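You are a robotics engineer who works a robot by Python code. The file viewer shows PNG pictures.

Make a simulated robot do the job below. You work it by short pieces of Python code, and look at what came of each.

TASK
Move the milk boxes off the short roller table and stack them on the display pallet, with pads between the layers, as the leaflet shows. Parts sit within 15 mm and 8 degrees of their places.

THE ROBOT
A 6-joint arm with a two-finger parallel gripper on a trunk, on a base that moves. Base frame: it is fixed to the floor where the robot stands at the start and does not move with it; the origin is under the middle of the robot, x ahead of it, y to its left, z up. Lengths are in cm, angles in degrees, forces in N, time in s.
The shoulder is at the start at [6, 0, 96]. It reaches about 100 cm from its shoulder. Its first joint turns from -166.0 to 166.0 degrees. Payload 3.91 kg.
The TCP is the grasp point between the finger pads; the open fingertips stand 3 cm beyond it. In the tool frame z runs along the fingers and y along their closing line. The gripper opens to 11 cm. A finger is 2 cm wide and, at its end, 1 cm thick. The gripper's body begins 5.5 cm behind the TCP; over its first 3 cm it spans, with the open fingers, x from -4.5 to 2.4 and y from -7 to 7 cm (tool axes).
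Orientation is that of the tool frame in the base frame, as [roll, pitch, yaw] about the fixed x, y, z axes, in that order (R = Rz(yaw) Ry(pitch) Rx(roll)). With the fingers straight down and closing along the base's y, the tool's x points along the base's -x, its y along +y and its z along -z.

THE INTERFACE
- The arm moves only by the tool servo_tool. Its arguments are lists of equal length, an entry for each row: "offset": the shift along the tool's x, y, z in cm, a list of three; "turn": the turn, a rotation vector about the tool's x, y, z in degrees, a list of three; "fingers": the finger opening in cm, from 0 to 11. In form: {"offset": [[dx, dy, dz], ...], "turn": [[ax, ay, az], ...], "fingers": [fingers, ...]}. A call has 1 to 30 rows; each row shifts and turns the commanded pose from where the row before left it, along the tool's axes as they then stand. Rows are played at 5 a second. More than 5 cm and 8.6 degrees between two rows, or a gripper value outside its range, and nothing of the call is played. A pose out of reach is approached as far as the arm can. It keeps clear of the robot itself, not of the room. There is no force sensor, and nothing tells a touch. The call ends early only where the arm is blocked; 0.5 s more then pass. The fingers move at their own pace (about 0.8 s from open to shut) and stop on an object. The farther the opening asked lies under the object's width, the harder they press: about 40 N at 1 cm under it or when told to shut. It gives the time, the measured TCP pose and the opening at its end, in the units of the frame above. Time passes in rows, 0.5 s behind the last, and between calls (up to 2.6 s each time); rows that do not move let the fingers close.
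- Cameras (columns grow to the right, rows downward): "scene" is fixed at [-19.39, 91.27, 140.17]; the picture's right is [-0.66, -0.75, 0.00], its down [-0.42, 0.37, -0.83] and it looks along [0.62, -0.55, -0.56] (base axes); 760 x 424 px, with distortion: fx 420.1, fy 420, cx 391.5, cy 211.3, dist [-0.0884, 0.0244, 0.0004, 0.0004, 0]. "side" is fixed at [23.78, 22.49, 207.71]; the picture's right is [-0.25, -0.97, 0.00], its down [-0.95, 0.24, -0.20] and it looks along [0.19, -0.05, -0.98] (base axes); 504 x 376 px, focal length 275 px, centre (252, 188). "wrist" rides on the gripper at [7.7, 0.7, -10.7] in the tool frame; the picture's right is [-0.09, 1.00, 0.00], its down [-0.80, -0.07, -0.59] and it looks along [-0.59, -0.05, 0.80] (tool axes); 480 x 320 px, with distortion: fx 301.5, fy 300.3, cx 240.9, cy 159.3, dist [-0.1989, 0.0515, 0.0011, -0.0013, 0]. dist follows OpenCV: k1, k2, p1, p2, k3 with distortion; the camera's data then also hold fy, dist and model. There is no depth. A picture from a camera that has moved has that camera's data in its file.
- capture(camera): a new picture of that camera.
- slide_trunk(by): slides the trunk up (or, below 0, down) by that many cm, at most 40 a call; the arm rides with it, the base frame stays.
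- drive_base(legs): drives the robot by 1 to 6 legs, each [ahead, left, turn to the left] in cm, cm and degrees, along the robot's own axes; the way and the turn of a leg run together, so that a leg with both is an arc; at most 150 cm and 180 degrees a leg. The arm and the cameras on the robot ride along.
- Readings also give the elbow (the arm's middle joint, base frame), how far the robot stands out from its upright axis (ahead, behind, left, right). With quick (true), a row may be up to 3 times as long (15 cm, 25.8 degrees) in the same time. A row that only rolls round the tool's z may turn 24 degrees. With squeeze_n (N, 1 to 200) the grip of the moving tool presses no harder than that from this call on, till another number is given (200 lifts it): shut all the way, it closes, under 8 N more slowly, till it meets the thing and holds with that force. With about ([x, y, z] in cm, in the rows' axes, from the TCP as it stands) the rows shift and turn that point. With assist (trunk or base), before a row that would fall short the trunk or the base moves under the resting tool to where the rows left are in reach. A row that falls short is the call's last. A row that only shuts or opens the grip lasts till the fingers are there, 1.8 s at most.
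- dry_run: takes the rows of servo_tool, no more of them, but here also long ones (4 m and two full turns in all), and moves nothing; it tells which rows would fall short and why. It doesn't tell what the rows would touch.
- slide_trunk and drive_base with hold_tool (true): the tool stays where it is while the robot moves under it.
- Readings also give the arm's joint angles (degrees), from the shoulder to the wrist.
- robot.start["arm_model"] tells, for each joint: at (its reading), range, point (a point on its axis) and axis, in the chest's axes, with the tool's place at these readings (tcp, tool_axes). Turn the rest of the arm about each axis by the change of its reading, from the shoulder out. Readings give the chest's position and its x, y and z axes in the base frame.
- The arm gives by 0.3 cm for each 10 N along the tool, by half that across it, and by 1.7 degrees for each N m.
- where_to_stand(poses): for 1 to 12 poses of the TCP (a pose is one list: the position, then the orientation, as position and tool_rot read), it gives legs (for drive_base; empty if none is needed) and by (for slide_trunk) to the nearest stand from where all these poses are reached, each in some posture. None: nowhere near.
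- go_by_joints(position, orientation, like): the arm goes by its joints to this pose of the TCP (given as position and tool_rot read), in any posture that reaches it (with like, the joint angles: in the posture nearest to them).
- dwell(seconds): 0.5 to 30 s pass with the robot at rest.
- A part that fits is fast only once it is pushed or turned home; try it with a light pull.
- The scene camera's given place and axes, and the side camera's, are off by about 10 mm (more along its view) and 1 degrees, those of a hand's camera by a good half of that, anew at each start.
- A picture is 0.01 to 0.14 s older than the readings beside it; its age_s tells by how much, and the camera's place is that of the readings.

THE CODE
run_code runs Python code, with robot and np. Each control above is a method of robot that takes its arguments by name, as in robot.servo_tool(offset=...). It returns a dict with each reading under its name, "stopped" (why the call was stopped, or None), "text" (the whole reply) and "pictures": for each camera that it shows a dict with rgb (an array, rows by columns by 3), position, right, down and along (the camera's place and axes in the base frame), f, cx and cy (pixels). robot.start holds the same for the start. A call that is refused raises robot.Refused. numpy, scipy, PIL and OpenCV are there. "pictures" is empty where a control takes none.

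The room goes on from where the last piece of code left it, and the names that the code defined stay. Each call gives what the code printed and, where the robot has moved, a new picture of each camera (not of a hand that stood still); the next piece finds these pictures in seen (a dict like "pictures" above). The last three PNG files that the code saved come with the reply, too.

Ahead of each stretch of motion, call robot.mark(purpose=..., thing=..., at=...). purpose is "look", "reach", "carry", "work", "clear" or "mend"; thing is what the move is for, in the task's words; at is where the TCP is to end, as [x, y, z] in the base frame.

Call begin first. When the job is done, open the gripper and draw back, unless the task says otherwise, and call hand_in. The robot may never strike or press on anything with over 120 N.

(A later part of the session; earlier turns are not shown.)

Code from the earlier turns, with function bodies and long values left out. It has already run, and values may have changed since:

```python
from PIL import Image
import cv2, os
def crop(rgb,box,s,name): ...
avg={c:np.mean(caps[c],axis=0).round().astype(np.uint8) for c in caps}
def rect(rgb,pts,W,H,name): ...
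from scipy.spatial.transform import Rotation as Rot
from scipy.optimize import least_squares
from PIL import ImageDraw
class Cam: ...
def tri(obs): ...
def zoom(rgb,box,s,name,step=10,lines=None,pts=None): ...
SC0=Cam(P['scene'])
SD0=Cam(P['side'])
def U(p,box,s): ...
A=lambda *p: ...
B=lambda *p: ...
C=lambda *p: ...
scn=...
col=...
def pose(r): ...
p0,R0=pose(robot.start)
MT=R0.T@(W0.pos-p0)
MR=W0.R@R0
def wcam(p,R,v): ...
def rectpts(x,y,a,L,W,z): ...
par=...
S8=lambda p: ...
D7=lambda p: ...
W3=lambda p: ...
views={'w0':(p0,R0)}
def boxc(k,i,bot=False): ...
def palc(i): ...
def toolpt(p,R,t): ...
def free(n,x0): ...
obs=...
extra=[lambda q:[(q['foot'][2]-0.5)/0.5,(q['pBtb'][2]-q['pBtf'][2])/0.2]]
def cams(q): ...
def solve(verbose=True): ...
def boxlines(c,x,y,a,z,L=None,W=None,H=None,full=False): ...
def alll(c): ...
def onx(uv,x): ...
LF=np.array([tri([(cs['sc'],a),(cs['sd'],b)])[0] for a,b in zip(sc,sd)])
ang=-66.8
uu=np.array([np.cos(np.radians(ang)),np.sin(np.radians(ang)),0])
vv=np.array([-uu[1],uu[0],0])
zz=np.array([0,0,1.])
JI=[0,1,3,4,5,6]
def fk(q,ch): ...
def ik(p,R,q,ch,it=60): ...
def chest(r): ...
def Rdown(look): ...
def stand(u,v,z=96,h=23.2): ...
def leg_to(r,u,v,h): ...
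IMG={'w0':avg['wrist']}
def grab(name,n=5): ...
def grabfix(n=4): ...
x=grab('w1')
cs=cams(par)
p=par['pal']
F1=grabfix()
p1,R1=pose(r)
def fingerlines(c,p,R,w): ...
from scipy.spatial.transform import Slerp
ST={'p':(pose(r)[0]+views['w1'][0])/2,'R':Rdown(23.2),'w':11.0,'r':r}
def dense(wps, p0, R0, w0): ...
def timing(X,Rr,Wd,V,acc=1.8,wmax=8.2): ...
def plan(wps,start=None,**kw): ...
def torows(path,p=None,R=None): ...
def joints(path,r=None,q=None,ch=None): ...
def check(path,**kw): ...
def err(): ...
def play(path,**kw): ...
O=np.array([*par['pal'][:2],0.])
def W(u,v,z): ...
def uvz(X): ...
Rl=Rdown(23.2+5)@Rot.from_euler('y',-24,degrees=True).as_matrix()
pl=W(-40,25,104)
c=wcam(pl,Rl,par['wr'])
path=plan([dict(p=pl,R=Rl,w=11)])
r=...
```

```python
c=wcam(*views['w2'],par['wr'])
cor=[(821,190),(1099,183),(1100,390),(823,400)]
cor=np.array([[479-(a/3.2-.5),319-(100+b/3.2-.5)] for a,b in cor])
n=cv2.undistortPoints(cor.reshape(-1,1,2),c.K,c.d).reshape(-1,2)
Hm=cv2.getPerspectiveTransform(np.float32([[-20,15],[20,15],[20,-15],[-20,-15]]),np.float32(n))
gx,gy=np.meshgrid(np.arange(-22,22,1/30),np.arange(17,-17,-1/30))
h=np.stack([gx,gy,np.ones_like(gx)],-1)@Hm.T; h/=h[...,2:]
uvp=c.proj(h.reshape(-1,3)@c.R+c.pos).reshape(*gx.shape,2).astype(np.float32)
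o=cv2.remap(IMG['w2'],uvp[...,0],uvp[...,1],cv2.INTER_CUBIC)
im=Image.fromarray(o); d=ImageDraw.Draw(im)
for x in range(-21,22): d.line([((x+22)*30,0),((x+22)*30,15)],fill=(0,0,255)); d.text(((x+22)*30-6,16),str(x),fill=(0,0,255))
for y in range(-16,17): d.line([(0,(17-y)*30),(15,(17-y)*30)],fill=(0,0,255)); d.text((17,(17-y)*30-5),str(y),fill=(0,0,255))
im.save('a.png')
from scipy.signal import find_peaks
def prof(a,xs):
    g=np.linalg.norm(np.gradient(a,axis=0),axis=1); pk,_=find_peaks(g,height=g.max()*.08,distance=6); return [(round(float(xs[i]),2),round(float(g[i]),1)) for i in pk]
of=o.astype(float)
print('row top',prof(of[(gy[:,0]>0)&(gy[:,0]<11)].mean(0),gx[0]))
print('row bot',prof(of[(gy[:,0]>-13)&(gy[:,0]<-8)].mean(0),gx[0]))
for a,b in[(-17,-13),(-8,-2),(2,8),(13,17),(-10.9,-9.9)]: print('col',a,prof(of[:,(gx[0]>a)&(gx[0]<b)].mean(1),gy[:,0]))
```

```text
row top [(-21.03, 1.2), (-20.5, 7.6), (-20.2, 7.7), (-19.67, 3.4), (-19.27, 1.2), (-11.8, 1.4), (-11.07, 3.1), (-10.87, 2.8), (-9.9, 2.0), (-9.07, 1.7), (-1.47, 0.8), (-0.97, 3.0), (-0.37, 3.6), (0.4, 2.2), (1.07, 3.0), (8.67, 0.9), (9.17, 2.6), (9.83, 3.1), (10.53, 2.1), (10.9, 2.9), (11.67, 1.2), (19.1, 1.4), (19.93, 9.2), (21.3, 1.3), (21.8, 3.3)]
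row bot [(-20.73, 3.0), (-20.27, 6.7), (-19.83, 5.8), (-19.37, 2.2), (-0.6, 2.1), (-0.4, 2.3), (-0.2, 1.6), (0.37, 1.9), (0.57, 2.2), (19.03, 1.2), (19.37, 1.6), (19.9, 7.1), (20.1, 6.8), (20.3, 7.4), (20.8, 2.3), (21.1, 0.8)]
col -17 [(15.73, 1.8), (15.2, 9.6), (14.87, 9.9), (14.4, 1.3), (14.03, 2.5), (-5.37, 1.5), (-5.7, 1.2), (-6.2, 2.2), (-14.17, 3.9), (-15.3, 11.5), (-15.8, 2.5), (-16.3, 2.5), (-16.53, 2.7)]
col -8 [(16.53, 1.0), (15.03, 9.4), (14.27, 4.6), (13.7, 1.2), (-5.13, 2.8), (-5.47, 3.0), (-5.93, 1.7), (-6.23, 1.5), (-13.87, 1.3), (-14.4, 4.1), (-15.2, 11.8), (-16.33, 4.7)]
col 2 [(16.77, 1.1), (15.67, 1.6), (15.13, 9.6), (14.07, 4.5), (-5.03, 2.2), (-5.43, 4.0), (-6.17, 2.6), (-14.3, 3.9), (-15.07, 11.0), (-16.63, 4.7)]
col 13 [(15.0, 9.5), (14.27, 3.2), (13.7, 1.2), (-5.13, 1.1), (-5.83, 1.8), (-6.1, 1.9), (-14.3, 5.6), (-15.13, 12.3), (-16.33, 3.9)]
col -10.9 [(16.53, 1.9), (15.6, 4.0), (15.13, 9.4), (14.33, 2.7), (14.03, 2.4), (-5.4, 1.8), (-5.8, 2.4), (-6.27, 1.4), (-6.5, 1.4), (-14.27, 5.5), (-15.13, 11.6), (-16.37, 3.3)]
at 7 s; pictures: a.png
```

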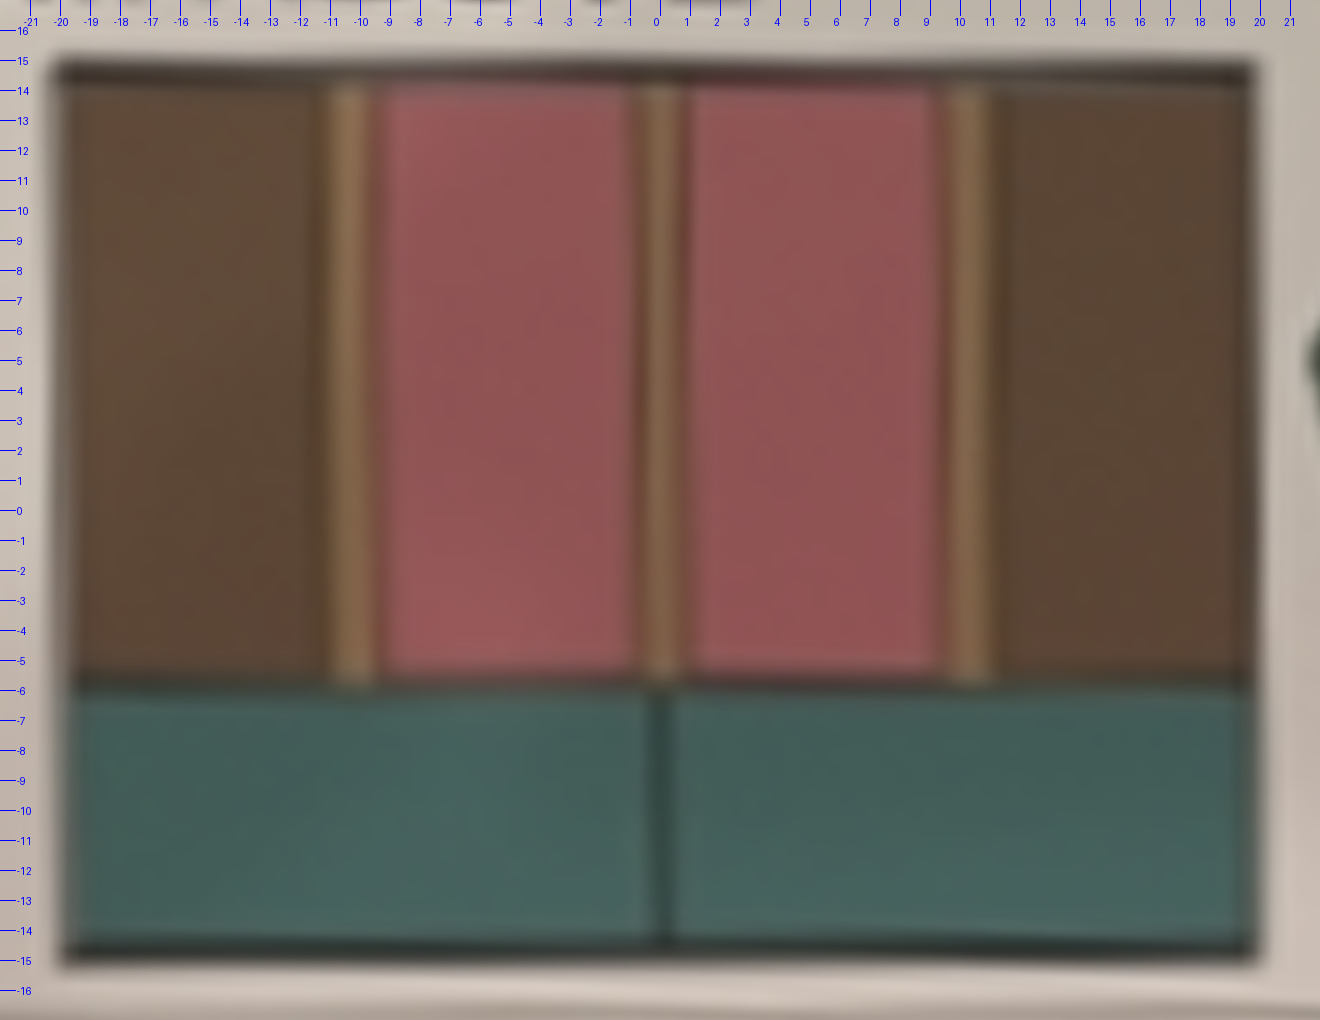

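```python
from scipy.ndimage import map_coordinates, gaussian_filter1d
from scipy.sparse import lil_matrix
MTold=MT.copy(); MT=np.array([7.7,0.7,-10.7])
for n,(p,R) in list(views.items()): views[n]=(p+R@(MTold-MT),R)
views['w0']=((views['w0'][0]+p0)/2,views['w0'][1]); views['w1']=((views['w1'][0]+p1)/2,views['w1'][1]); views['w2']=((views['w2'][0]+pose(ST['r'])[0])/2,views['w2'][1])
par['wr'][:3]+=MTold-MT
VW={'w0':11,'w1':11,'w2':11}
IMG['sc']=avg['scene']; IMG['sd']=F1['side']; IMG['sd0']=avg['side']
def vpose(q,n):
    p,R=views[n]; d=q.get('v'+n,np.zeros(6)); return p+d[:3],Rot.from_rotvec(np.radians(d[3:])).as_matrix()@R
def cam1(q,n):
    if n[:2]=='sc': return SC0.moved(q['sc'])
    if n[:2]=='sd': return SD0.moved(q['sd'])
    return wcam(*vpose(q,n),q['wr'])
def gmask(w,held=False):
    m=np.zeros((320,480),np.uint8); cv2.fillPoly(m,[np.int32([[0,222],[15,200],[420,182],[445,182],[464,250],[480,258],[480,320],[0,320]])],1)
    c=wcam(np.zeros(3),np.eye(3),par['wr'])
    for s in(-1,1):
        X=[[x,s*y,z] for x in(-1.15,1.15) for y,z in[(w/2-.15,3.2),(w/2+1.15,3.2),(w/2+1.7,.4),(w/2+1.7,-5),(w/2-.15,-5)]]
        cv2.fillConvexPoly(m,cv2.convexHull(np.int32(c.proj(X))),1)
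    return cv2.dilate(m,np.ones((7,7),np.uint8))
def findedge(img,c,Pa,Pb,ts,mask=None,rad=4,thr=6):
    X=Pa+(Pb-Pa)*ts[:,None]; cc=(X-c.pos)@c.R.T
    ok=(cc[:,2]>3)&(np.hypot(cc[:,0],cc[:,1])<1.15*cc[:,2])
    uv=c.proj(X); d=c.proj(X+(Pb-Pa)*.01)-uv; d/=np.linalg.norm(d,axis=1)[:,None]; nn=np.c_[-d[:,1],d[:,0]]
    s=np.arange(-rad-1,rad+1.01,.1); out=[]; H,Wd=img.shape[:2]
    for i in np.where(ok)[0]:
        pts=uv[i]+s[:,None,None]*nn[i]+np.arange(-2,2.1,1)[None,:,None]*d[i]
        if pts[...,0].min()<1 or pts[...,1].min()<1 or pts[...,0].max()>Wd-2 or pts[...,1].max()>H-2: continue
        if mask is not None and mask[pts[...,1].round().astype(int),pts[...,0].round().astype(int)].any(): continue
        pr=np.stack([map_coordinates(img[...,k],[pts[...,1],pts[...,0]],order=1,output=float).mean(1) for k in range(3)],1)
        g=np.linalg.norm(gaussian_filter1d(pr,5,axis=0,order=1),axis=1)*10; gw=g*np.exp(-(s/rad)**2/2); j=np.argmax(gw[10:-10])+10
        while 0<j<len(s)-1 and max(g[j+1],g[j-1])>g[j]: j+=1 if g[j+1]>g[j-1] else -1
        if g[j]>thr and abs(s[j])<rad: out.append((ts[i],uv[i]+s[j]*nn[i],nn[i]))
    return out
def rectedges(img,c,Cn,mask=None,rad=4,thr=6,which=(0,1,2,3),n=(5,9,5,9)):
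    I=[];T=[];UV=[];N=[]
    for i in which:
        for t,uv,nn in findedge(img,c,Cn[i],Cn[(i+1)%4],np.linspace(.08,.92,n[i]),mask,rad,thr): I.append(i);T.append(t);UV.append(uv);N.append(nn)
    return (np.array(I),np.array(T),np.array(UV),np.array(N)) if len(I) else None
def eres(c,Cn,e):
    I,T,UV,N=e; X=Cn[I]+(Cn[(I+1)%4]-Cn[I])*T[:,None]; return ((c.proj(X)-UV)*N).sum(1)
def boxC(k): return lambda q: rectpts(*q[k],q['dim'][0],q['dim'][1],q['dim'][3])
palC=lambda q: rectpts(*q['pal'])
EO={}
def addedges(n,keys,rad=4,sig=1.0,mask=None):
    c=cam1(par,n)
    if n[0]=='w' and mask is None: mask=gmask(VW[n])
    for k in keys:
        f=palC if k=='pal' else boxC(k); e=rectedges(IMG[n],c,f(par),mask,rad)
        if e is not None: EO[(n,k)]=(f,e,sig)
def solve2(verbose=True):
    for n in views: par.setdefault('v'+n,np.zeros(6))
    keys=list(par); sz=[len(par[k]) for k in keys]; ix=np.cumsum([0]+sz)
    un=lambda x:{k:x[ix[i]:ix[i+1]] for i,k in enumerate(keys)}
    names=set([o[0] for o in obs]+[k[0] for k in EO])
    def res(x):
        q=un(x); cs={n:cam1(q,n) for n in names}; r=[]
        for c,f,uv,s in obs: r.append((cs[c].proj(f(q))[0]-uv)/s)
        for (n,k),(f,e,s) in EO.items(): r.append(eres(cs[n],f(q),e)/s)
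        r+= [q['sc']/[1,1,1,.7,.7,.7],q['sd']/[.8,.8,1.3,.7,.7,.7],q['wr']/[.4,.4,.4,.45,.45,.45]]+[q['v'+n]/[.1,.1,.1,.1,.1,.1] for n in views]
        for e in extra: r.append(np.atleast_1d(e(q)))
        return np.concatenate(r)
    s=least_squares(res,np.concatenate([par[k] for k in keys]),loss='soft_l1',f_scale=1.0,max_nfev=12)
    par.update(un(s.x)); sd=un(np.sqrt(np.diag(np.linalg.pinv(s.jac.T@s.jac))))
    if verbose:
        for k in keys:
            if isinstance(k,tuple): print(k,col[k],uvz([*par[k][:2],0])[:2].round(2),round(par[k][2]-ang,1),sd[k].round(2))
            else: print(k,par[k].round(2),sd[k].round(2))
        print('pal uv',uvz([*par['pal'][:2],0]).round(2))
        for n in sorted(names):
            rr=[eres(cam1(par,n),f(par),e) for (m,k),(f,e,_) in EO.items() if m==n]
            if rr: rr=np.concatenate(rr); print(n,len(rr),'med',np.median(np.abs(rr)).round(2))
# fingertip points ride with the view's pose; the hand-picked box corners get less weight than edges
def vtool(n,t): return lambda q:(lambda p,R:p+R@np.array(t,float))(*vpose(q,n))
for j,t in zip(range(123,129),[(1,-5.5,3),(-1,-5.5,3),(1,5.5,3),(-1,5.5,3),(0,6.5,3),(0,-5.5,3)]): obs[j]=(obs[j][0],vtool('w0',t),obs[j][2],obs[j][3])
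obs=obs[108:]
obs+=[('sc',vtool('w1',(0,6.5,3)),U((287,800),(370,0),12),.7),('sc',vtool('w1',(0,-5.5,3)),U((525,688),(370,0),12),1)]
for it in range(2):
    addedges('sc',list(scn),rad=2,sig=.6); addedges('sd0',list(scn),rad=1.6,sig=.6)
    for n in('w0','w1','w2'): addedges(n,list(scn),rad=5 if it==0 else 3,sig=1.0)
    solve2(it==1)
F2=grabfix()
zoom(F2['scene'],(295,55,375,130),12,'b.png',step=10,lines=fingerlines(cam1(par,'sc'),*vpose(par,'w2'),11))
p=par['pal']
zoom(IMG['w1'],(0,0,480,210),3,'a.png',step=0,lines=sum([boxlines(cam1(par,'w1'),*par[k],par['dim'][3]) for k in scn if k[0]>0 and k[1]>0],[])+boxlines(cam1(par,'w1'),p[0],p[1],p[2],p[5],p[3],p[4]))
zoom(F1['side'],(250,70,380,190),9,'c.png',step=10,lines=boxlines(cam1(par,'sd'),p[0],p[1],p[2],p[5],p[3],p[4]))
```

```text
sc [-0.14 -0.84  0.16 -0.78 -1.39  0.37] [0.36 0.4  0.19 0.06 0.07 0.17]
sd [ 0.43  0.52 -0.36  0.21  0.02  0.55] [0.44 0.41 0.37 0.17 0.2  0.17]
wr [-0.26  0.58 -0.09  0.29  0.09 -0.24] [0.09 0.08 0.11 0.15 0.19 0.18]
dim [19.45  8.46 10.85 87.02] [0.07 0.03 0.17 0.16]
pal [ 73.94 -18.51 -66.49  39.4   29.81  75.52] [0.32 0.27 0.38 0.45 0.33 0.44]
(0, 0) T [-97.57 -15.11] -1.3 [0.21 0.25 0.31]
(0, 1) B [-97.63  -4.43] 1.0 [0.2  0.25 0.32]
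(0, 2) B [-97.71   6.23] -0.5 [0.2  0.26 0.36]
(1, 0) T [-76.28 -14.96] 1.6 [0.16 0.19 0.35]
(1, 1) T [-76.32  -4.28] 2.3 [0.16 0.19 0.36]
(1, 2) P [-76.42   6.37] -1.3 [0.16 0.19 0.38]
(1, 3) T [-76.52  17.07] -0.3 [0.17 0.21 0.41]
(1, 4) P [-76.57  27.71] 1.1 [0.19 0.22 0.44]
(2, 0) P [-54.99 -14.85] 1.2 [0.14 0.15 0.39]
(2, 1) B [-55.07  -4.15] 1.8 [0.13 0.15 0.42]
(2, 2) T [-55.13   6.5 ] 1.0 [0.14 0.14 0.33]
(2, 3) P [-55.17  17.21] -1.3 [0.15 0.15 0.41]
(2, 4) B [-55.24  27.82] -0.7 [0.17 0.17 0.37]
(3, 0) T [-33.6 -14.7] -1.5 [0.13 0.11 0.3 ]
(3, 1) B [-33.71  -4.1 ] -0.8 [0.13 0.13 0.4 ]
(3, 2) P [-33.76   6.65] 2.0 [0.14 0.12 0.33]
(3, 3) B [-33.82  17.34] 1.5 [0.16 0.13 0.38]
(3, 4) P [-33.93  27.98] 1.1 [0.18 0.13 0.35]
pAtb [103.67 -34.72  94.22] [0.46 0.41 0.33]
pBtb [106.16 -40.31  94.09] [0.46 0.42 0.28]
pBtf [ 70.91 -56.26  94.09] [0.37 0.46 0.27]
pAbf [ 68.35 -50.31  66.38] [0.39 0.51 0.44]
tabRF [ 70.18 -59.65  65.69] [0.49 0.69 0.59]
rkb [100.6  -35.37  75.03] [0.6  0.56 0.53]
rkf [ 71.21 -49.35  74.5 ] [0.47 0.61 0.51]
foot [ 82.82 -81.74   0.52] [0.65 0.7  0.5 ]
vw0 [-0.04 -0.03 -0.05 -0.02  0.05 -0.  ] [0.1  0.1  0.09 0.09 0.11 0.09]
vw1 [ 0.09  0.1   0.02  0.04 -0.04  0.  ] [0.1  0.1  0.08 0.1  0.1  0.09]
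vw2 [-0.04 -0.05  0.03 -0.03  0.   -0.  ] [0.1  0.11 0.08 0.1  0.1  0.09]
pal uv [-0.04 -0.28  0.  ]
sc 500 med 0.1
sd0 491 med 0.11
w0 31 med 0.31
w1 174 med 0.15
w2 28 med 0.19
at 7 s; pictures: b.png, a.png, c.png
```

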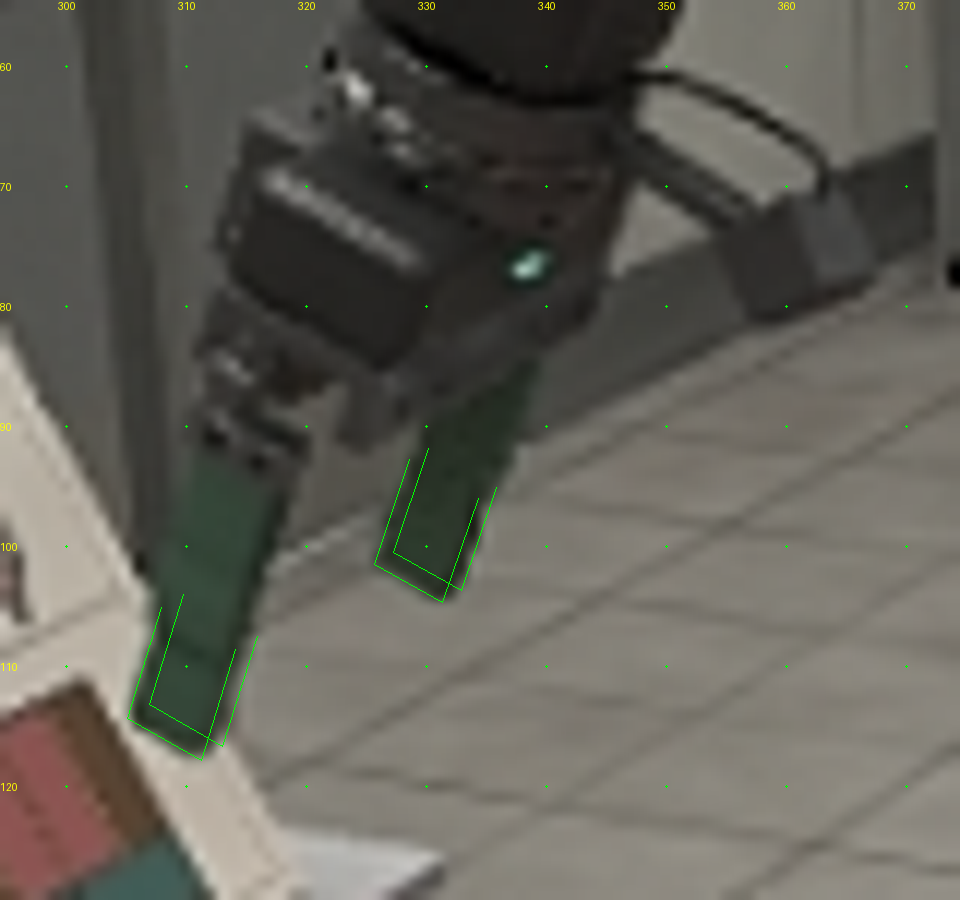

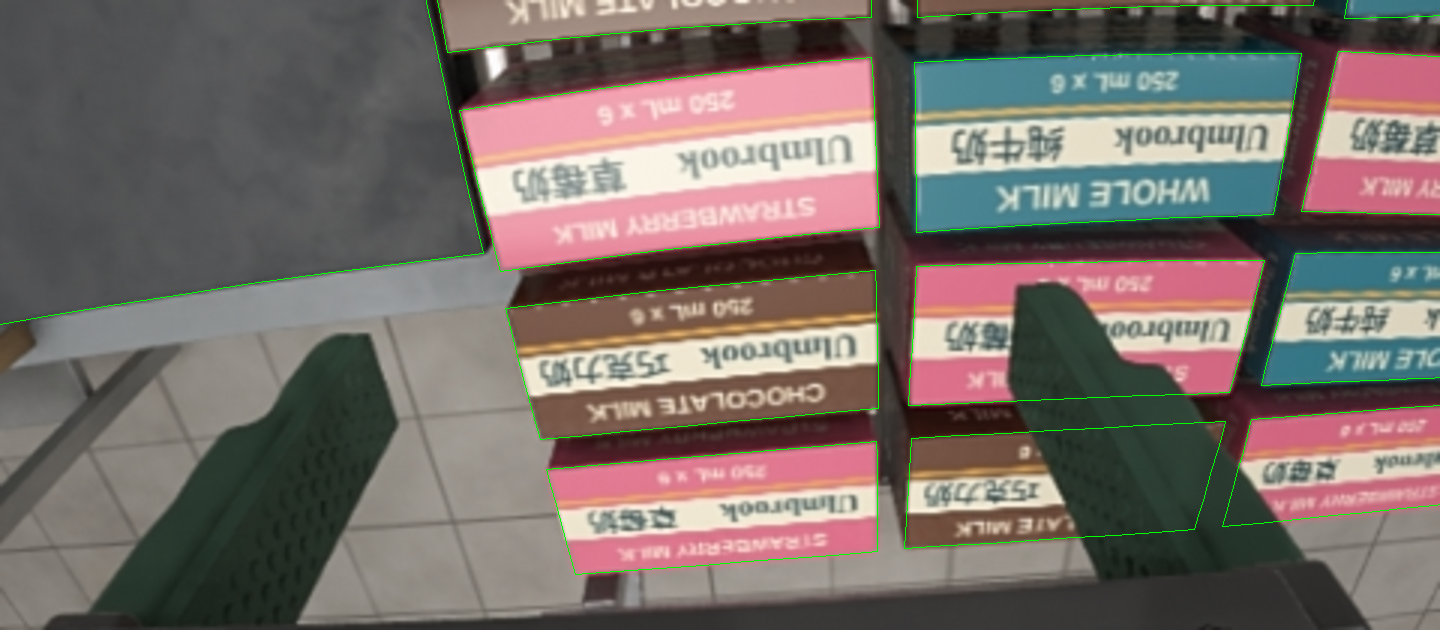

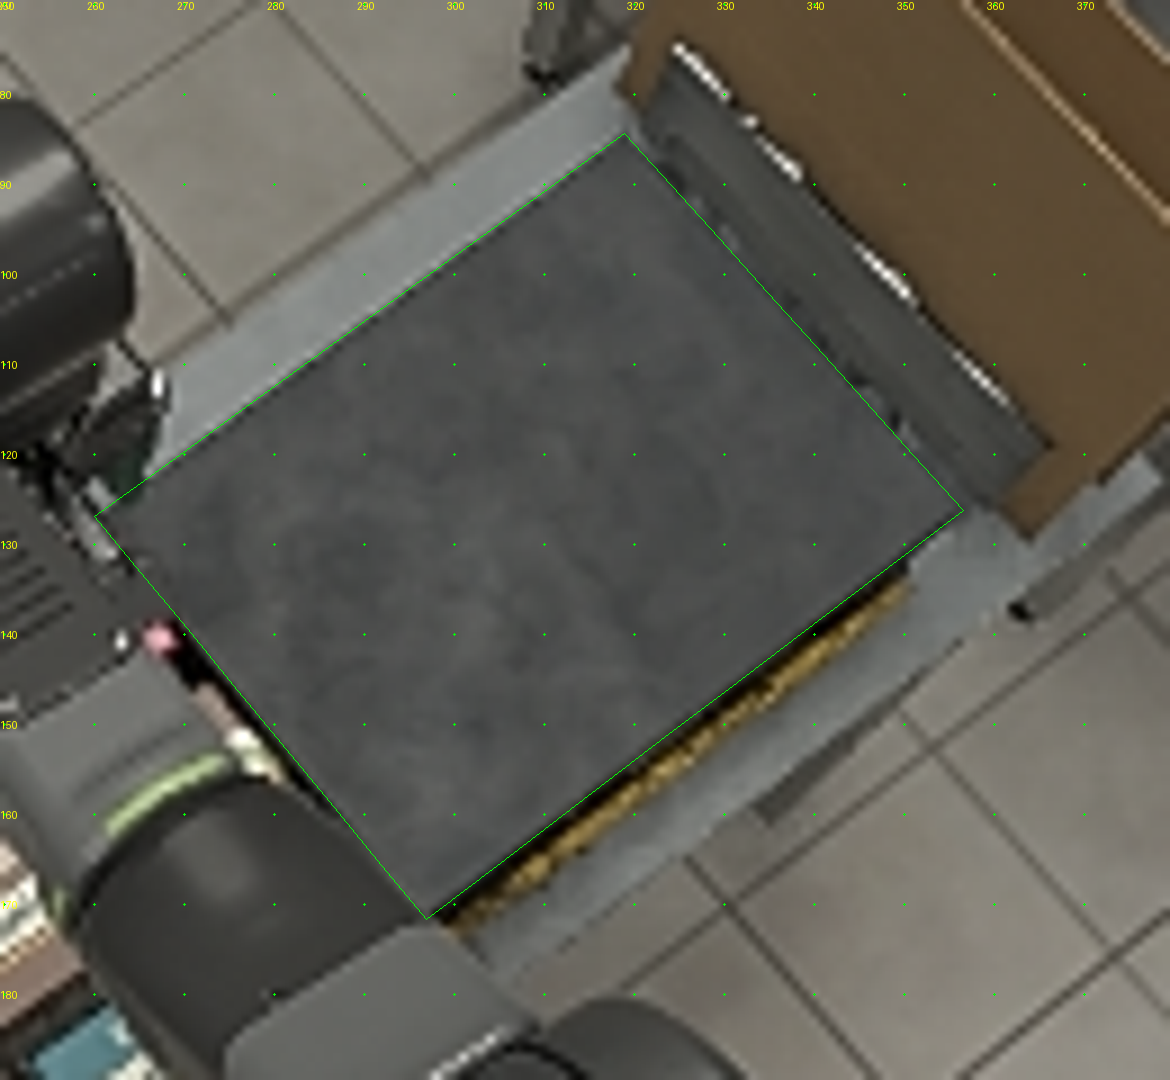

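```python
FW=lambda a,b:np.array([479-(a/3.2-.5),319-(100+b/3.2-.5)])
X,e=tri([(cam1(par,'w2'),FW(1348,445)),(cam1(par,'sd'),U((1137,578),(90,15),8)),(cam1(par,'sc'),U((1205,603),(160,40),7))]); print('shelf corner',uvz(X).round(1),e)
obs+=[('sc',vtool('w2',(0,6.4,3)),U((168,738),(295,55),12),.7),('sc',vtool('w2',(0,-5.5,3)),U((412,580),(295,55),12),.7)]
def paledges(n,which,rad,sig,nn=(7,9,7,9)):
    e=rectedges(IMG[n],cam1(par,n),palC(par),gmask(VW[n]) if n[0]=='w' else None,rad,thr=2,which=which,n=nn)
    if e is not None: EO[(n,'pal')]=(palC,e,sig); print(n,len(e[0]),eres(cam1(par,n),palC(par),e).round(1))
paledges('w0',(0,1),3,1); paledges('w1',(0,3),3,1); paledges('sd',(1,3),1.5,.8)
solve2(False); print(par['pal'].round(2),par['dim'].round(2),uvz([*par['pal'][:2],0]).round(2))
ZT=87.0
def boxpose(k): return np.array([*par[k][:2],0.]),Rdown(par[k][2]+180)
b,Rb=boxpose((2,4))
path=plan([dict(p=b+[0,0,97]-3*vv+3*uu,R=Rb,w=9.7,b=5),dict(p=b+[0,0,92.5],v=3)])
if check(path) and uvz(X)[1]>34.8:
    robot.mark(purpose='reach',thing='chocolate milk box',at=(b+[0,0,87.4]).tolist())
    r=play(path); grab('w3'); VW['w3']=r['width']
    c=cam1(par,'w3'); zoom(IMG['w3'],(0,0,480,210),3,'a.png',step=0,lines=sum([boxlines(c,*par[k],par['dim'][3]) for k in [(2,4),(2,3),(1,4),(1,3)]],[]))
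```

```text
shelf corner [-22.   34.7  88.6] [array([-0.3, -1.4]), array([-0.4, -0.3]), array([ 0.3, -0.1])]
w0 11 [-1.9  0.5  0.4  0.5  1.1  1.2  0.9  1.1  1.   1.3  0.9]
w1 11 [-0.5 -0.8  0.9 -0.6 -0.5 -0.4 -0.5 -0.4 -0.4 -0.5 -0.5]
sd 18 [ 0.1  0.2  0.2  0.3 -0.1  0.   0.2  0.1 -0.6 -0.1  0.   0.  -0.1  0.   0.   0.   0.  -1.2]
[ 74.1  -18.51 -66.47  39.45  29.8   75.42] [19.45  8.46 10.85 86.99] [ 0.02 -0.13  0.  ]
rows 15 ikerr 0.00 min [-13.  46.  47.   0.  40. -78.] max [-0. 66. 71.  6. 67. -9.] step [1. 3. 3. 1. 3. 7.]
at 7 s; pictures: none, as the robot has not moved
```

```python
path=plan([dict(p=b+[0,0,97]-3*vv+3*uu,R=Rb,w=9.4,b=5),dict(p=b+[0,0,93],v=3)])
if check(path):
    robot.mark(purpose='reach',thing='chocolate milk box',at=(b+[0,0,87.4]).tolist())
    r=play(path); grab('w3'); VW['w3']=r['width']; print(uvz(views['w3'][0])-uvz(ST['p']))
    c=cam1(par,'w3'); zoom(IMG['w3'],(0,0,480,210),3,'a.png',step=0,lines=sum([boxlines(c,*par[k],par['dim'][3]) for k in [(2,4),(2,3),(1,4),(1,3)]],[])+fingerlines(c,*views['w3'],r['width']))
```

```text
rows 15 ikerr 0.00 min [-13.  46.  47.   0.  40. -78.] max [-0. 66. 71.  6. 67. -9.] step [1. 3. 3. 1. 3. 7.]
t 10.3 uvz [-55.51  27.72  93.13] d [-0.26 -0.11  0.13] drot [ 0.    0.2  -0.08] w 9.41 q [-14.  66.  47.   0.  68. -76.] trunk 2.5
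[-0.14885064 -0.09168695  0.10861027]
at 10 s; pictures: scene, wrist, side, a.png
```

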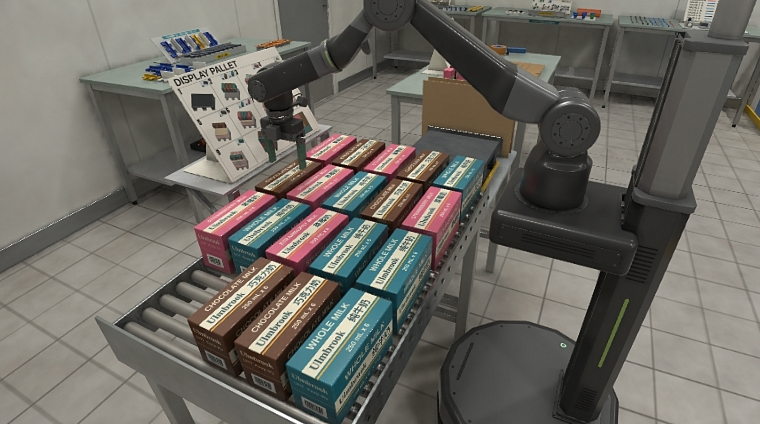

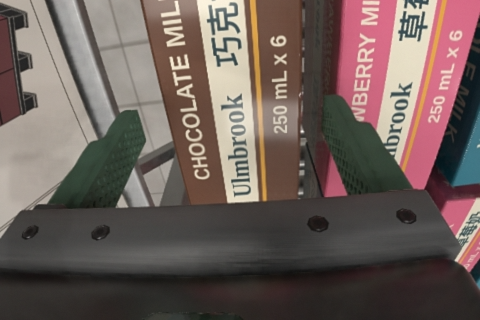

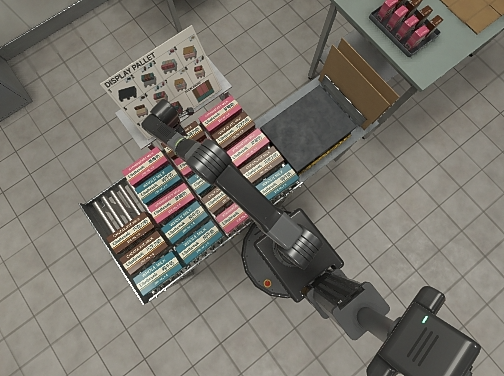

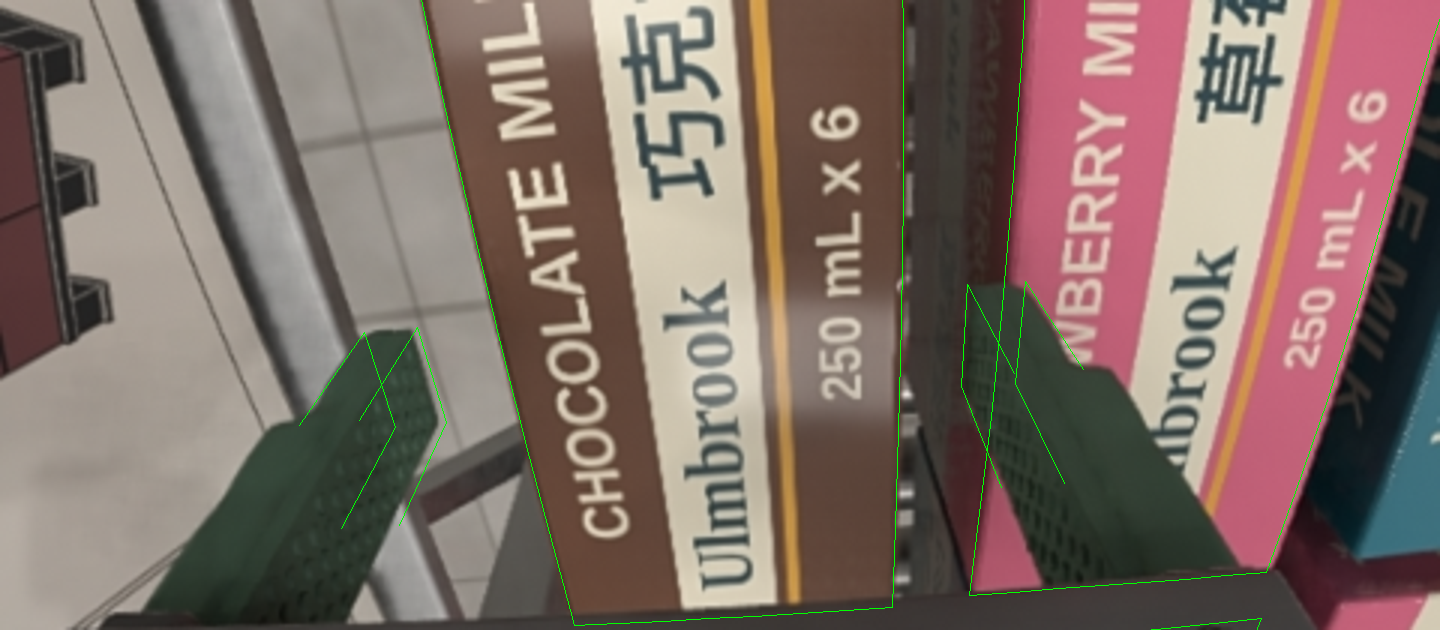

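```python
ST['p']=ST['p']+(-0.22*uu-0.12*vv+0.15*zz)
views['w3']=((views['w3'][0]+pose(ST['r'])[0]+ST['p'])/3,views['w3'][1])
addedges('w3',[(2,4),(2,3)],rad=3,sig=1.0); solve2(False); print(par['dim'].round(2),par['wr'].round(2),par['pal'].round(2),uvz([*par[(2,4)][:2],0]).round(2))
def PAL(u,v,z):
    a=np.radians(par['pal'][2]); return np.array([par['pal'][0]+u*np.cos(a)-v*np.sin(a),par['pal'][1]+u*np.sin(a)+v*np.cos(a),z])
def Rplace(cross): return Rdown(par['pal'][2]+(180 if cross else 90))
ZG=87.35; GRIP=7.3
b,Rb=boxpose((2,4))
path=plan([dict(p=b+[0,0,ZG],R=Rb,v=2.5)]); path+=[(path[-1][0],path[-1][1],GRIP)]
r=play(path)
assert 8.0<r['width']<8.7
tgt=PAL(5.15,4.9,0)
path=plan([dict(p=b+[0,0,99],v=4),dict(p=b+[0,0,102.5]-1*vv,b=3.5),dict(p=tgt+[0,0,101]-3*uu,R=Rplace(0),b=8),dict(p=tgt+[0,0,90],v=3.5)])
if check(path):
    robot.mark(purpose='carry',thing='chocolate milk box',at=(tgt+[0,0,86.6]).tolist())
    r=play(path); grab('w4'); VW['w4']=r['width']; print(uvz(views['w4'][0])-uvz(ST['p']))
    c=cam1(par,'w4'); p=par['pal']; zoom(IMG['w4'],(0,0,480,210),3,'a.png',step=0,lines=boxlines(c,p[0],p[1],p[2],p[5],p[3],p[4])+boxlines(c,*views['w4'][0][:2],p[2]+90,views['w4'][0][2]-.35))
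```

```text
[19.43  8.45 10.84 87.05] [-0.27  0.58 -0.07  0.3   0.08 -0.25] [ 74.1  -18.49 -66.46  39.41  29.77  75.48] [-55.22  27.8    0.  ]
t 12.2 uvz [-55.03  27.87  87.23] d [ 0.19  0.07 -0.12] drot [-0.1   0.2  -0.11] w 8.6 q [-13.  71.  47.   0.  63. -76.] trunk 2.5
rows 22 ikerr 0.01 min [-13.  48.  45.   0.  63. -76.] max [ 43.  69.  68.   0.  74. -41.] step [4. 5. 5. 0. 4. 4.]
t 17.7 uvz [ 5.36  4.89 89.85] d [ 0.24  0.08 -0.15] drot [-0.4  -0.   -0.04] w 8.6 q [ 43.  67.  50.  -0.  63. -43.] trunk 2.5
[ 0.13688714 -0.00946683 -0.11445658]
at 18 s; pictures: scene, wrist, side, a.png
```

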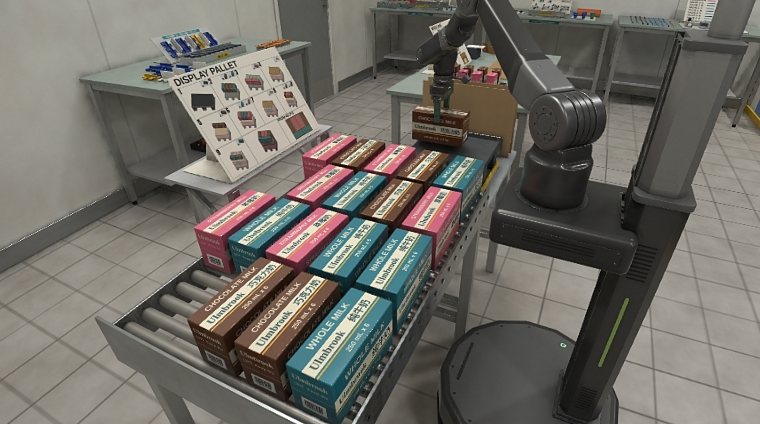

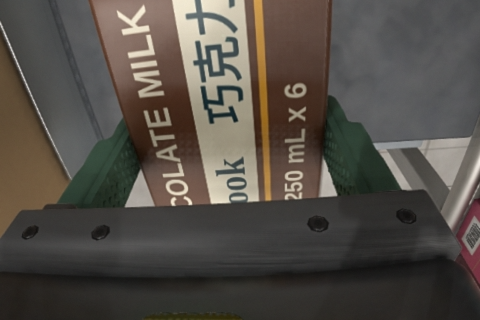

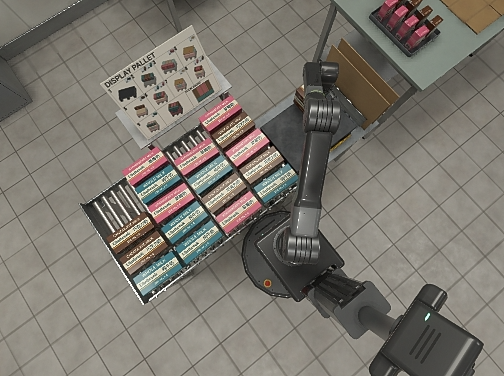

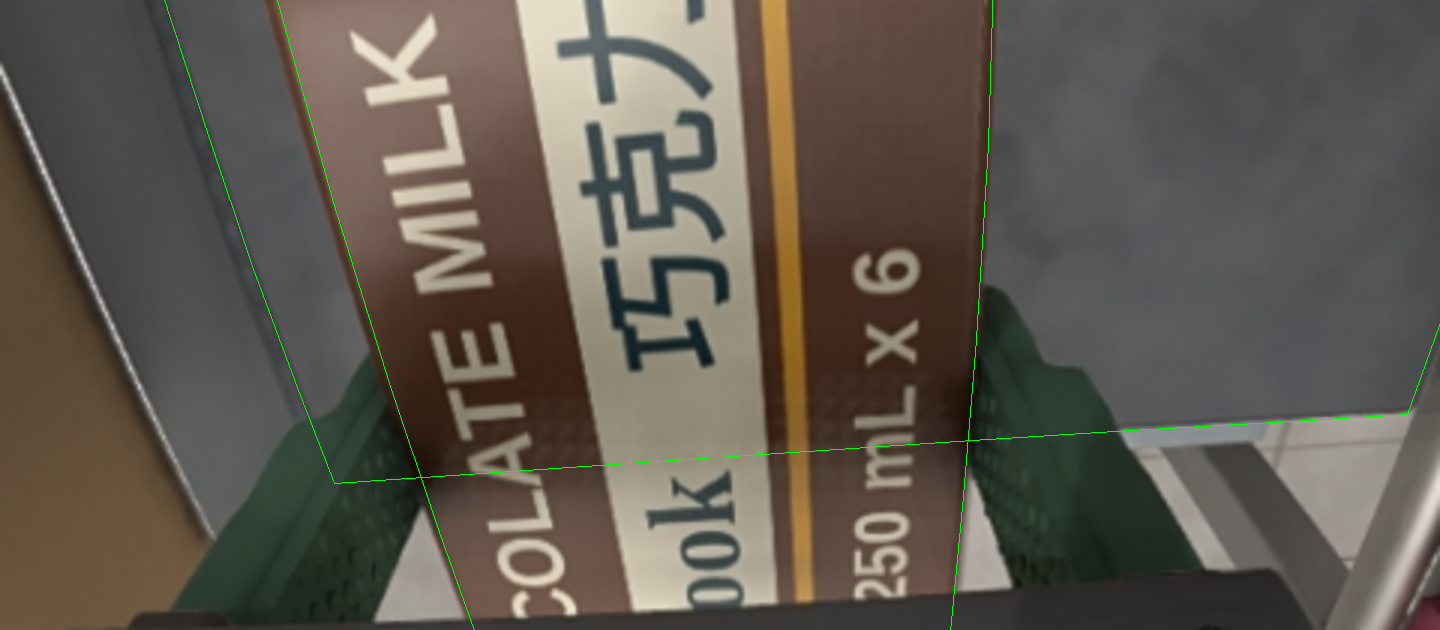

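```python
def heldmask(n):
    m=gmask(VW[n]); c=wcam(np.zeros(3),np.eye(3),par['wr'])
    X=[[x,y,z] for x in np.linspace(-10,9,8) for y in(-4.6,4.6) for z in(0.2,11.4)]
    cv2.fillConvexPoly(m,cv2.convexHull(np.int32(c.proj(X))),1); return m
e=rectedges(IMG['w4'],cam1(par,'w4'),palC(par),heldmask('w4'),4,thr=1.5,which=(0,2,3),n=(21,9,15,25)); print(e[0],eres(cam1(par,'w4'),palC(par),e).round(1))
EO[('w4','pal')]=(palC,e,1.0); solve2(False); print(par['pal'].round(2),par['dim'].round(2),uvz([*par['pal'][:2],0]).round(2))
ST['p']=ST['p']+(0.12*uu+0.04*vv-0.05*zz)
tgt=PAL(5.15,4.9,0)
path=plan([dict(p=tgt+[0,0,86.55],R=Rplace(0),v=1.5)])
r=play(path)
def release(w=9.4):
    return [(ST['p'].copy(),ST['R'],w)]
robot.mark(purpose='clear',thing='chocolate milk box',at=(tgt+[0,0,93]).tolist())
path=release(); b,Rb=boxpose((1,3))
path+=plan([dict(p=tgt+[0,0,90.5],v=4),dict(p=tgt+[0,0,96]-2*uu,b=5),dict(p=b+[0,0,97]+3*uu,R=Rb,w=9.7,b=5),dict(p=b+[0,0,92.5],v=3)],start=path[-1])
if check(path):
    r=play(path[:4]) if False else None
    robot.mark(purpose='reach',thing='whole milk box',at=(b+[0,0,87.4]).tolist())
    r=play(path); grab('w5'); VW['w5']=r['width']; print(uvz(views['w5'][0])-uvz(ST['p']))
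    c=cam1(par,'w5'); zoom(IMG['w5'],(0,0,480,210),3,'a.png',step=0,lines=sum([boxlines(c,*par[k],par['dim'][3]) for k in [(1,4),(1,3),(1,2)]],[]))
```

```text
[2 2 2 2 2 2 3 3 3 3 3] [0.9 1.1 1.1 1.1 1.1 1.1 0.5 0.6 0.7 0.6 0.7]
[ 74.06 -18.46 -66.46  39.34  29.76  75.46] [19.43  8.45 10.84 87.05] [-0.04 -0.15  0.  ]
t 18.5 uvz [ 5.15  4.81 87.08] d [0.07 0.02 0.53] drot [-0.    0.1   0.06] w 8.6 q [ 43.  69.  50.   0.  60. -43.] trunk 2.5
rows 23 ikerr 0.01 min [-34.  45.  50.  -0.  51. -57.] max [ 43.  70.  84.   0.  65. -42.] step [5. 5. 6. 0. 3. 2.]
t 24.8 uvz [-76.36  17.2   92.58] d [0.11 0.17 0.08] drot [ 0.    0.1  -0.38] w 9.74 q [-34.  62.  56.   0.  62. -56.] trunk 2.5
[ 0.1094993   0.10205379 -0.06626975]
at 25 s; pictures: scene, wrist, side, a.png
```

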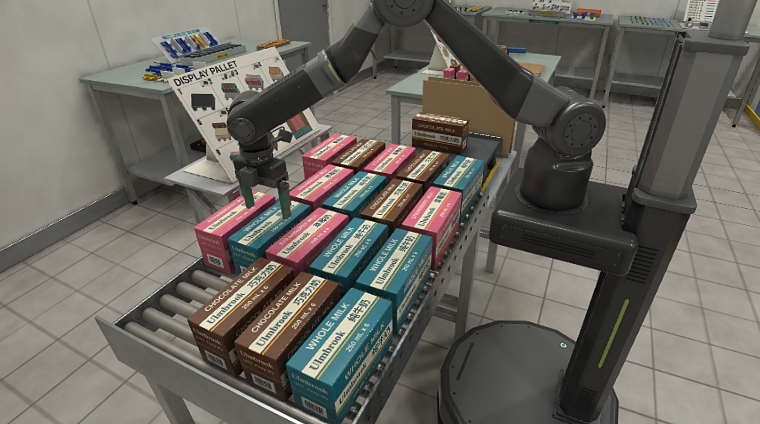

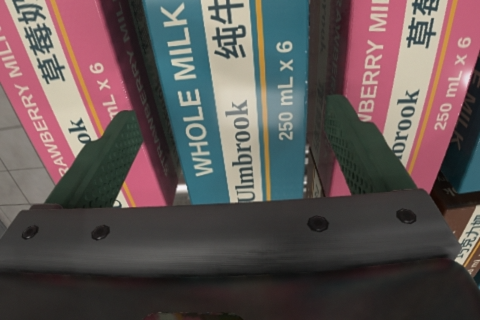

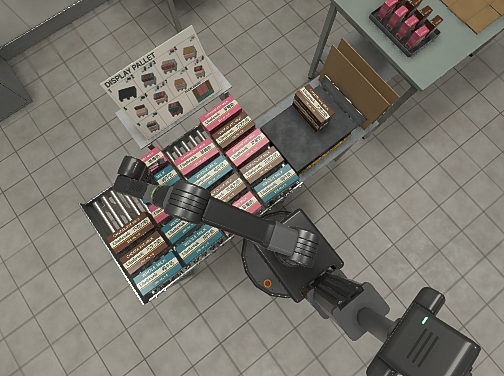

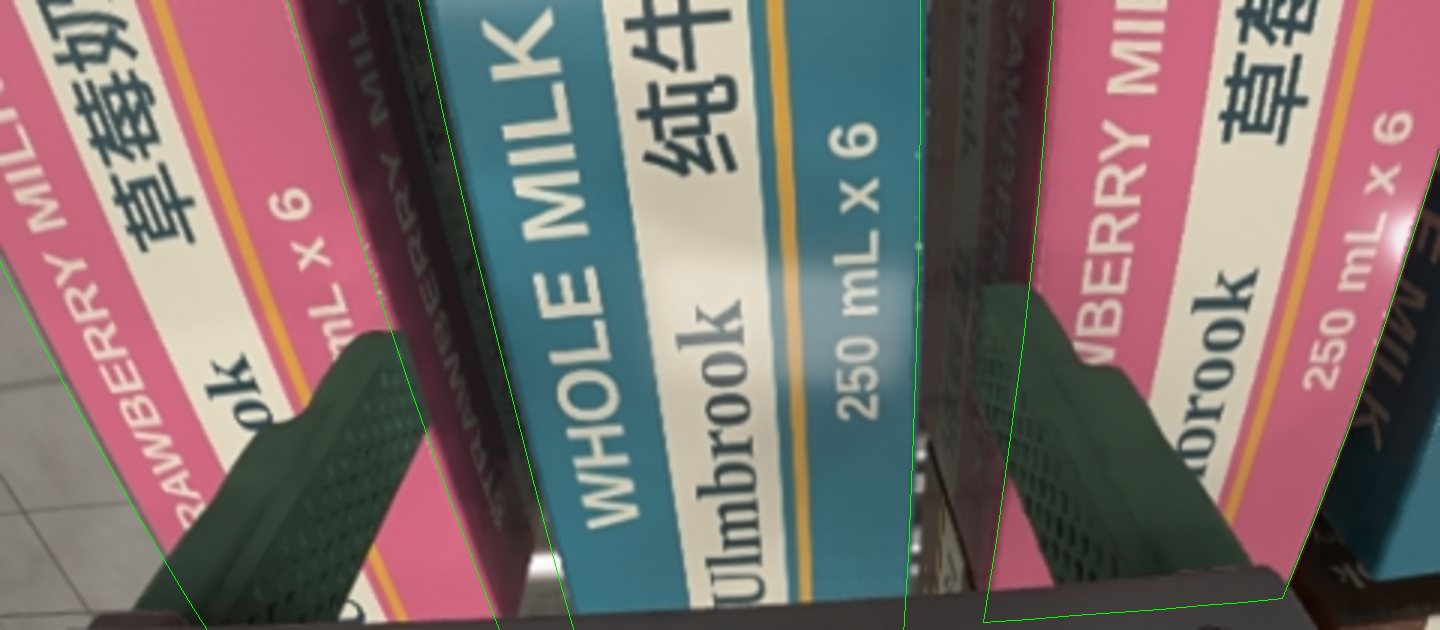

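```python
def fusev(n): views[n]=((views[n][0]+pose(ST['r'])[0])/2,views[n][1])
fusev('w5'); addedges('w5',[(1,4),(1,3),(1,2)],rad=3,sig=1.0); solve2(False); print(par['dim'].round(2),par['wr'].round(2),par['pal'].round(2),uvz([*par[(1,3)][:2],0]).round(2))
def topal(X):
    a=np.radians(par['pal'][2]); d=np.array(X,float)[...,:2]-par['pal'][:2]; return np.stack([d[...,0]*np.cos(a)+d[...,1]*np.sin(a),-d[...,0]*np.sin(a)+d[...,1]*np.cos(a)],-1)
def fitrect(imgs,x0,L,Wd,fixz=False,rad=(2,1.5),which=None,thr=5):
    x=np.array(x0,float)
    for rd in rad:
        es=[]
        for n,img,mask in imgs:
            c=cam1(par,n); e=rectedges(img,c,rectpts(*x[:3],L,Wd,x[3]),mask,rd*(2.5 if n[0]=='w' else 1),thr,which=(which or {}).get(n,(0,1,2,3)),n=(7,13,7,13))
            if e is not None: es.append((c,e,n))
        f=lambda y:np.concatenate([eres(c,rectpts(*y[:3],L,Wd,y[3]),e)/(0.8 if n[0]=='w' else .4) for c,e,n in es]+[(y-x0)/[1,1,4,.01 if fixz else .7]])
        s=least_squares(f,x,loss='cauchy'); x=s.x
    return x,[(n,len(e[0]),np.median(np.abs(eres(c,rectpts(*x[:3],L,Wd,x[3]),e))).round(2)) for c,e,n in es]
PL={}
def measure(name,u,v,z,cross,F=None,fixz=False):
    F=F or grabfix(); x0=np.r_[PAL(u,v,0)[:2],par['pal'][2]+(0 if cross else 90),z]
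    x,info=fitrect([('sc',F['scene'],None),('sd',F['side'],None)],x0,*par['dim'][:2],fixz=fixz); PL[name]=x
    print(name,'uv',topal(x).round(2),'yaw',round(x[2]-x0[2],1),'z',round(x[3],2),info); return F
def showpal(F,names=None):
    p=par['pal']; ims=[]
    for n,k,box,s in[('sc','scene',(370,60,530,200),6),('sd','side',(245,50,385,190),6)]:
        c=cam1(par,n); ims.append(zoom(F[k],box,s,None,step=0,lines=boxlines(c,p[0],p[1],p[2],p[5],p[3],p[4])+sum([boxlines(c,*PL[m]) for m in (names if names is not None else PL)],[])))
    im=Image.new('RGB',(1800,840)); im.paste(ims[0],(0,0)); im.paste(ims[1],(960,0)); im.save('b.png')
F=measure('1c',5.15,4.9,86.8,0); showpal(F)
```

```text
[19.43  8.45 10.84 87.03] [-0.28  0.59 -0.08  0.33  0.09 -0.23] [ 74.08 -18.48 -66.44  39.35  29.76  75.44] [-76.46  17.     0.  ]
1c uv [5.18 5.14] yaw 0.4 z 86.76 [('sc', 35, np.float64(0.07)), ('sd', 30, np.float64(0.06))]
at 25 s; pictures: b.png
```

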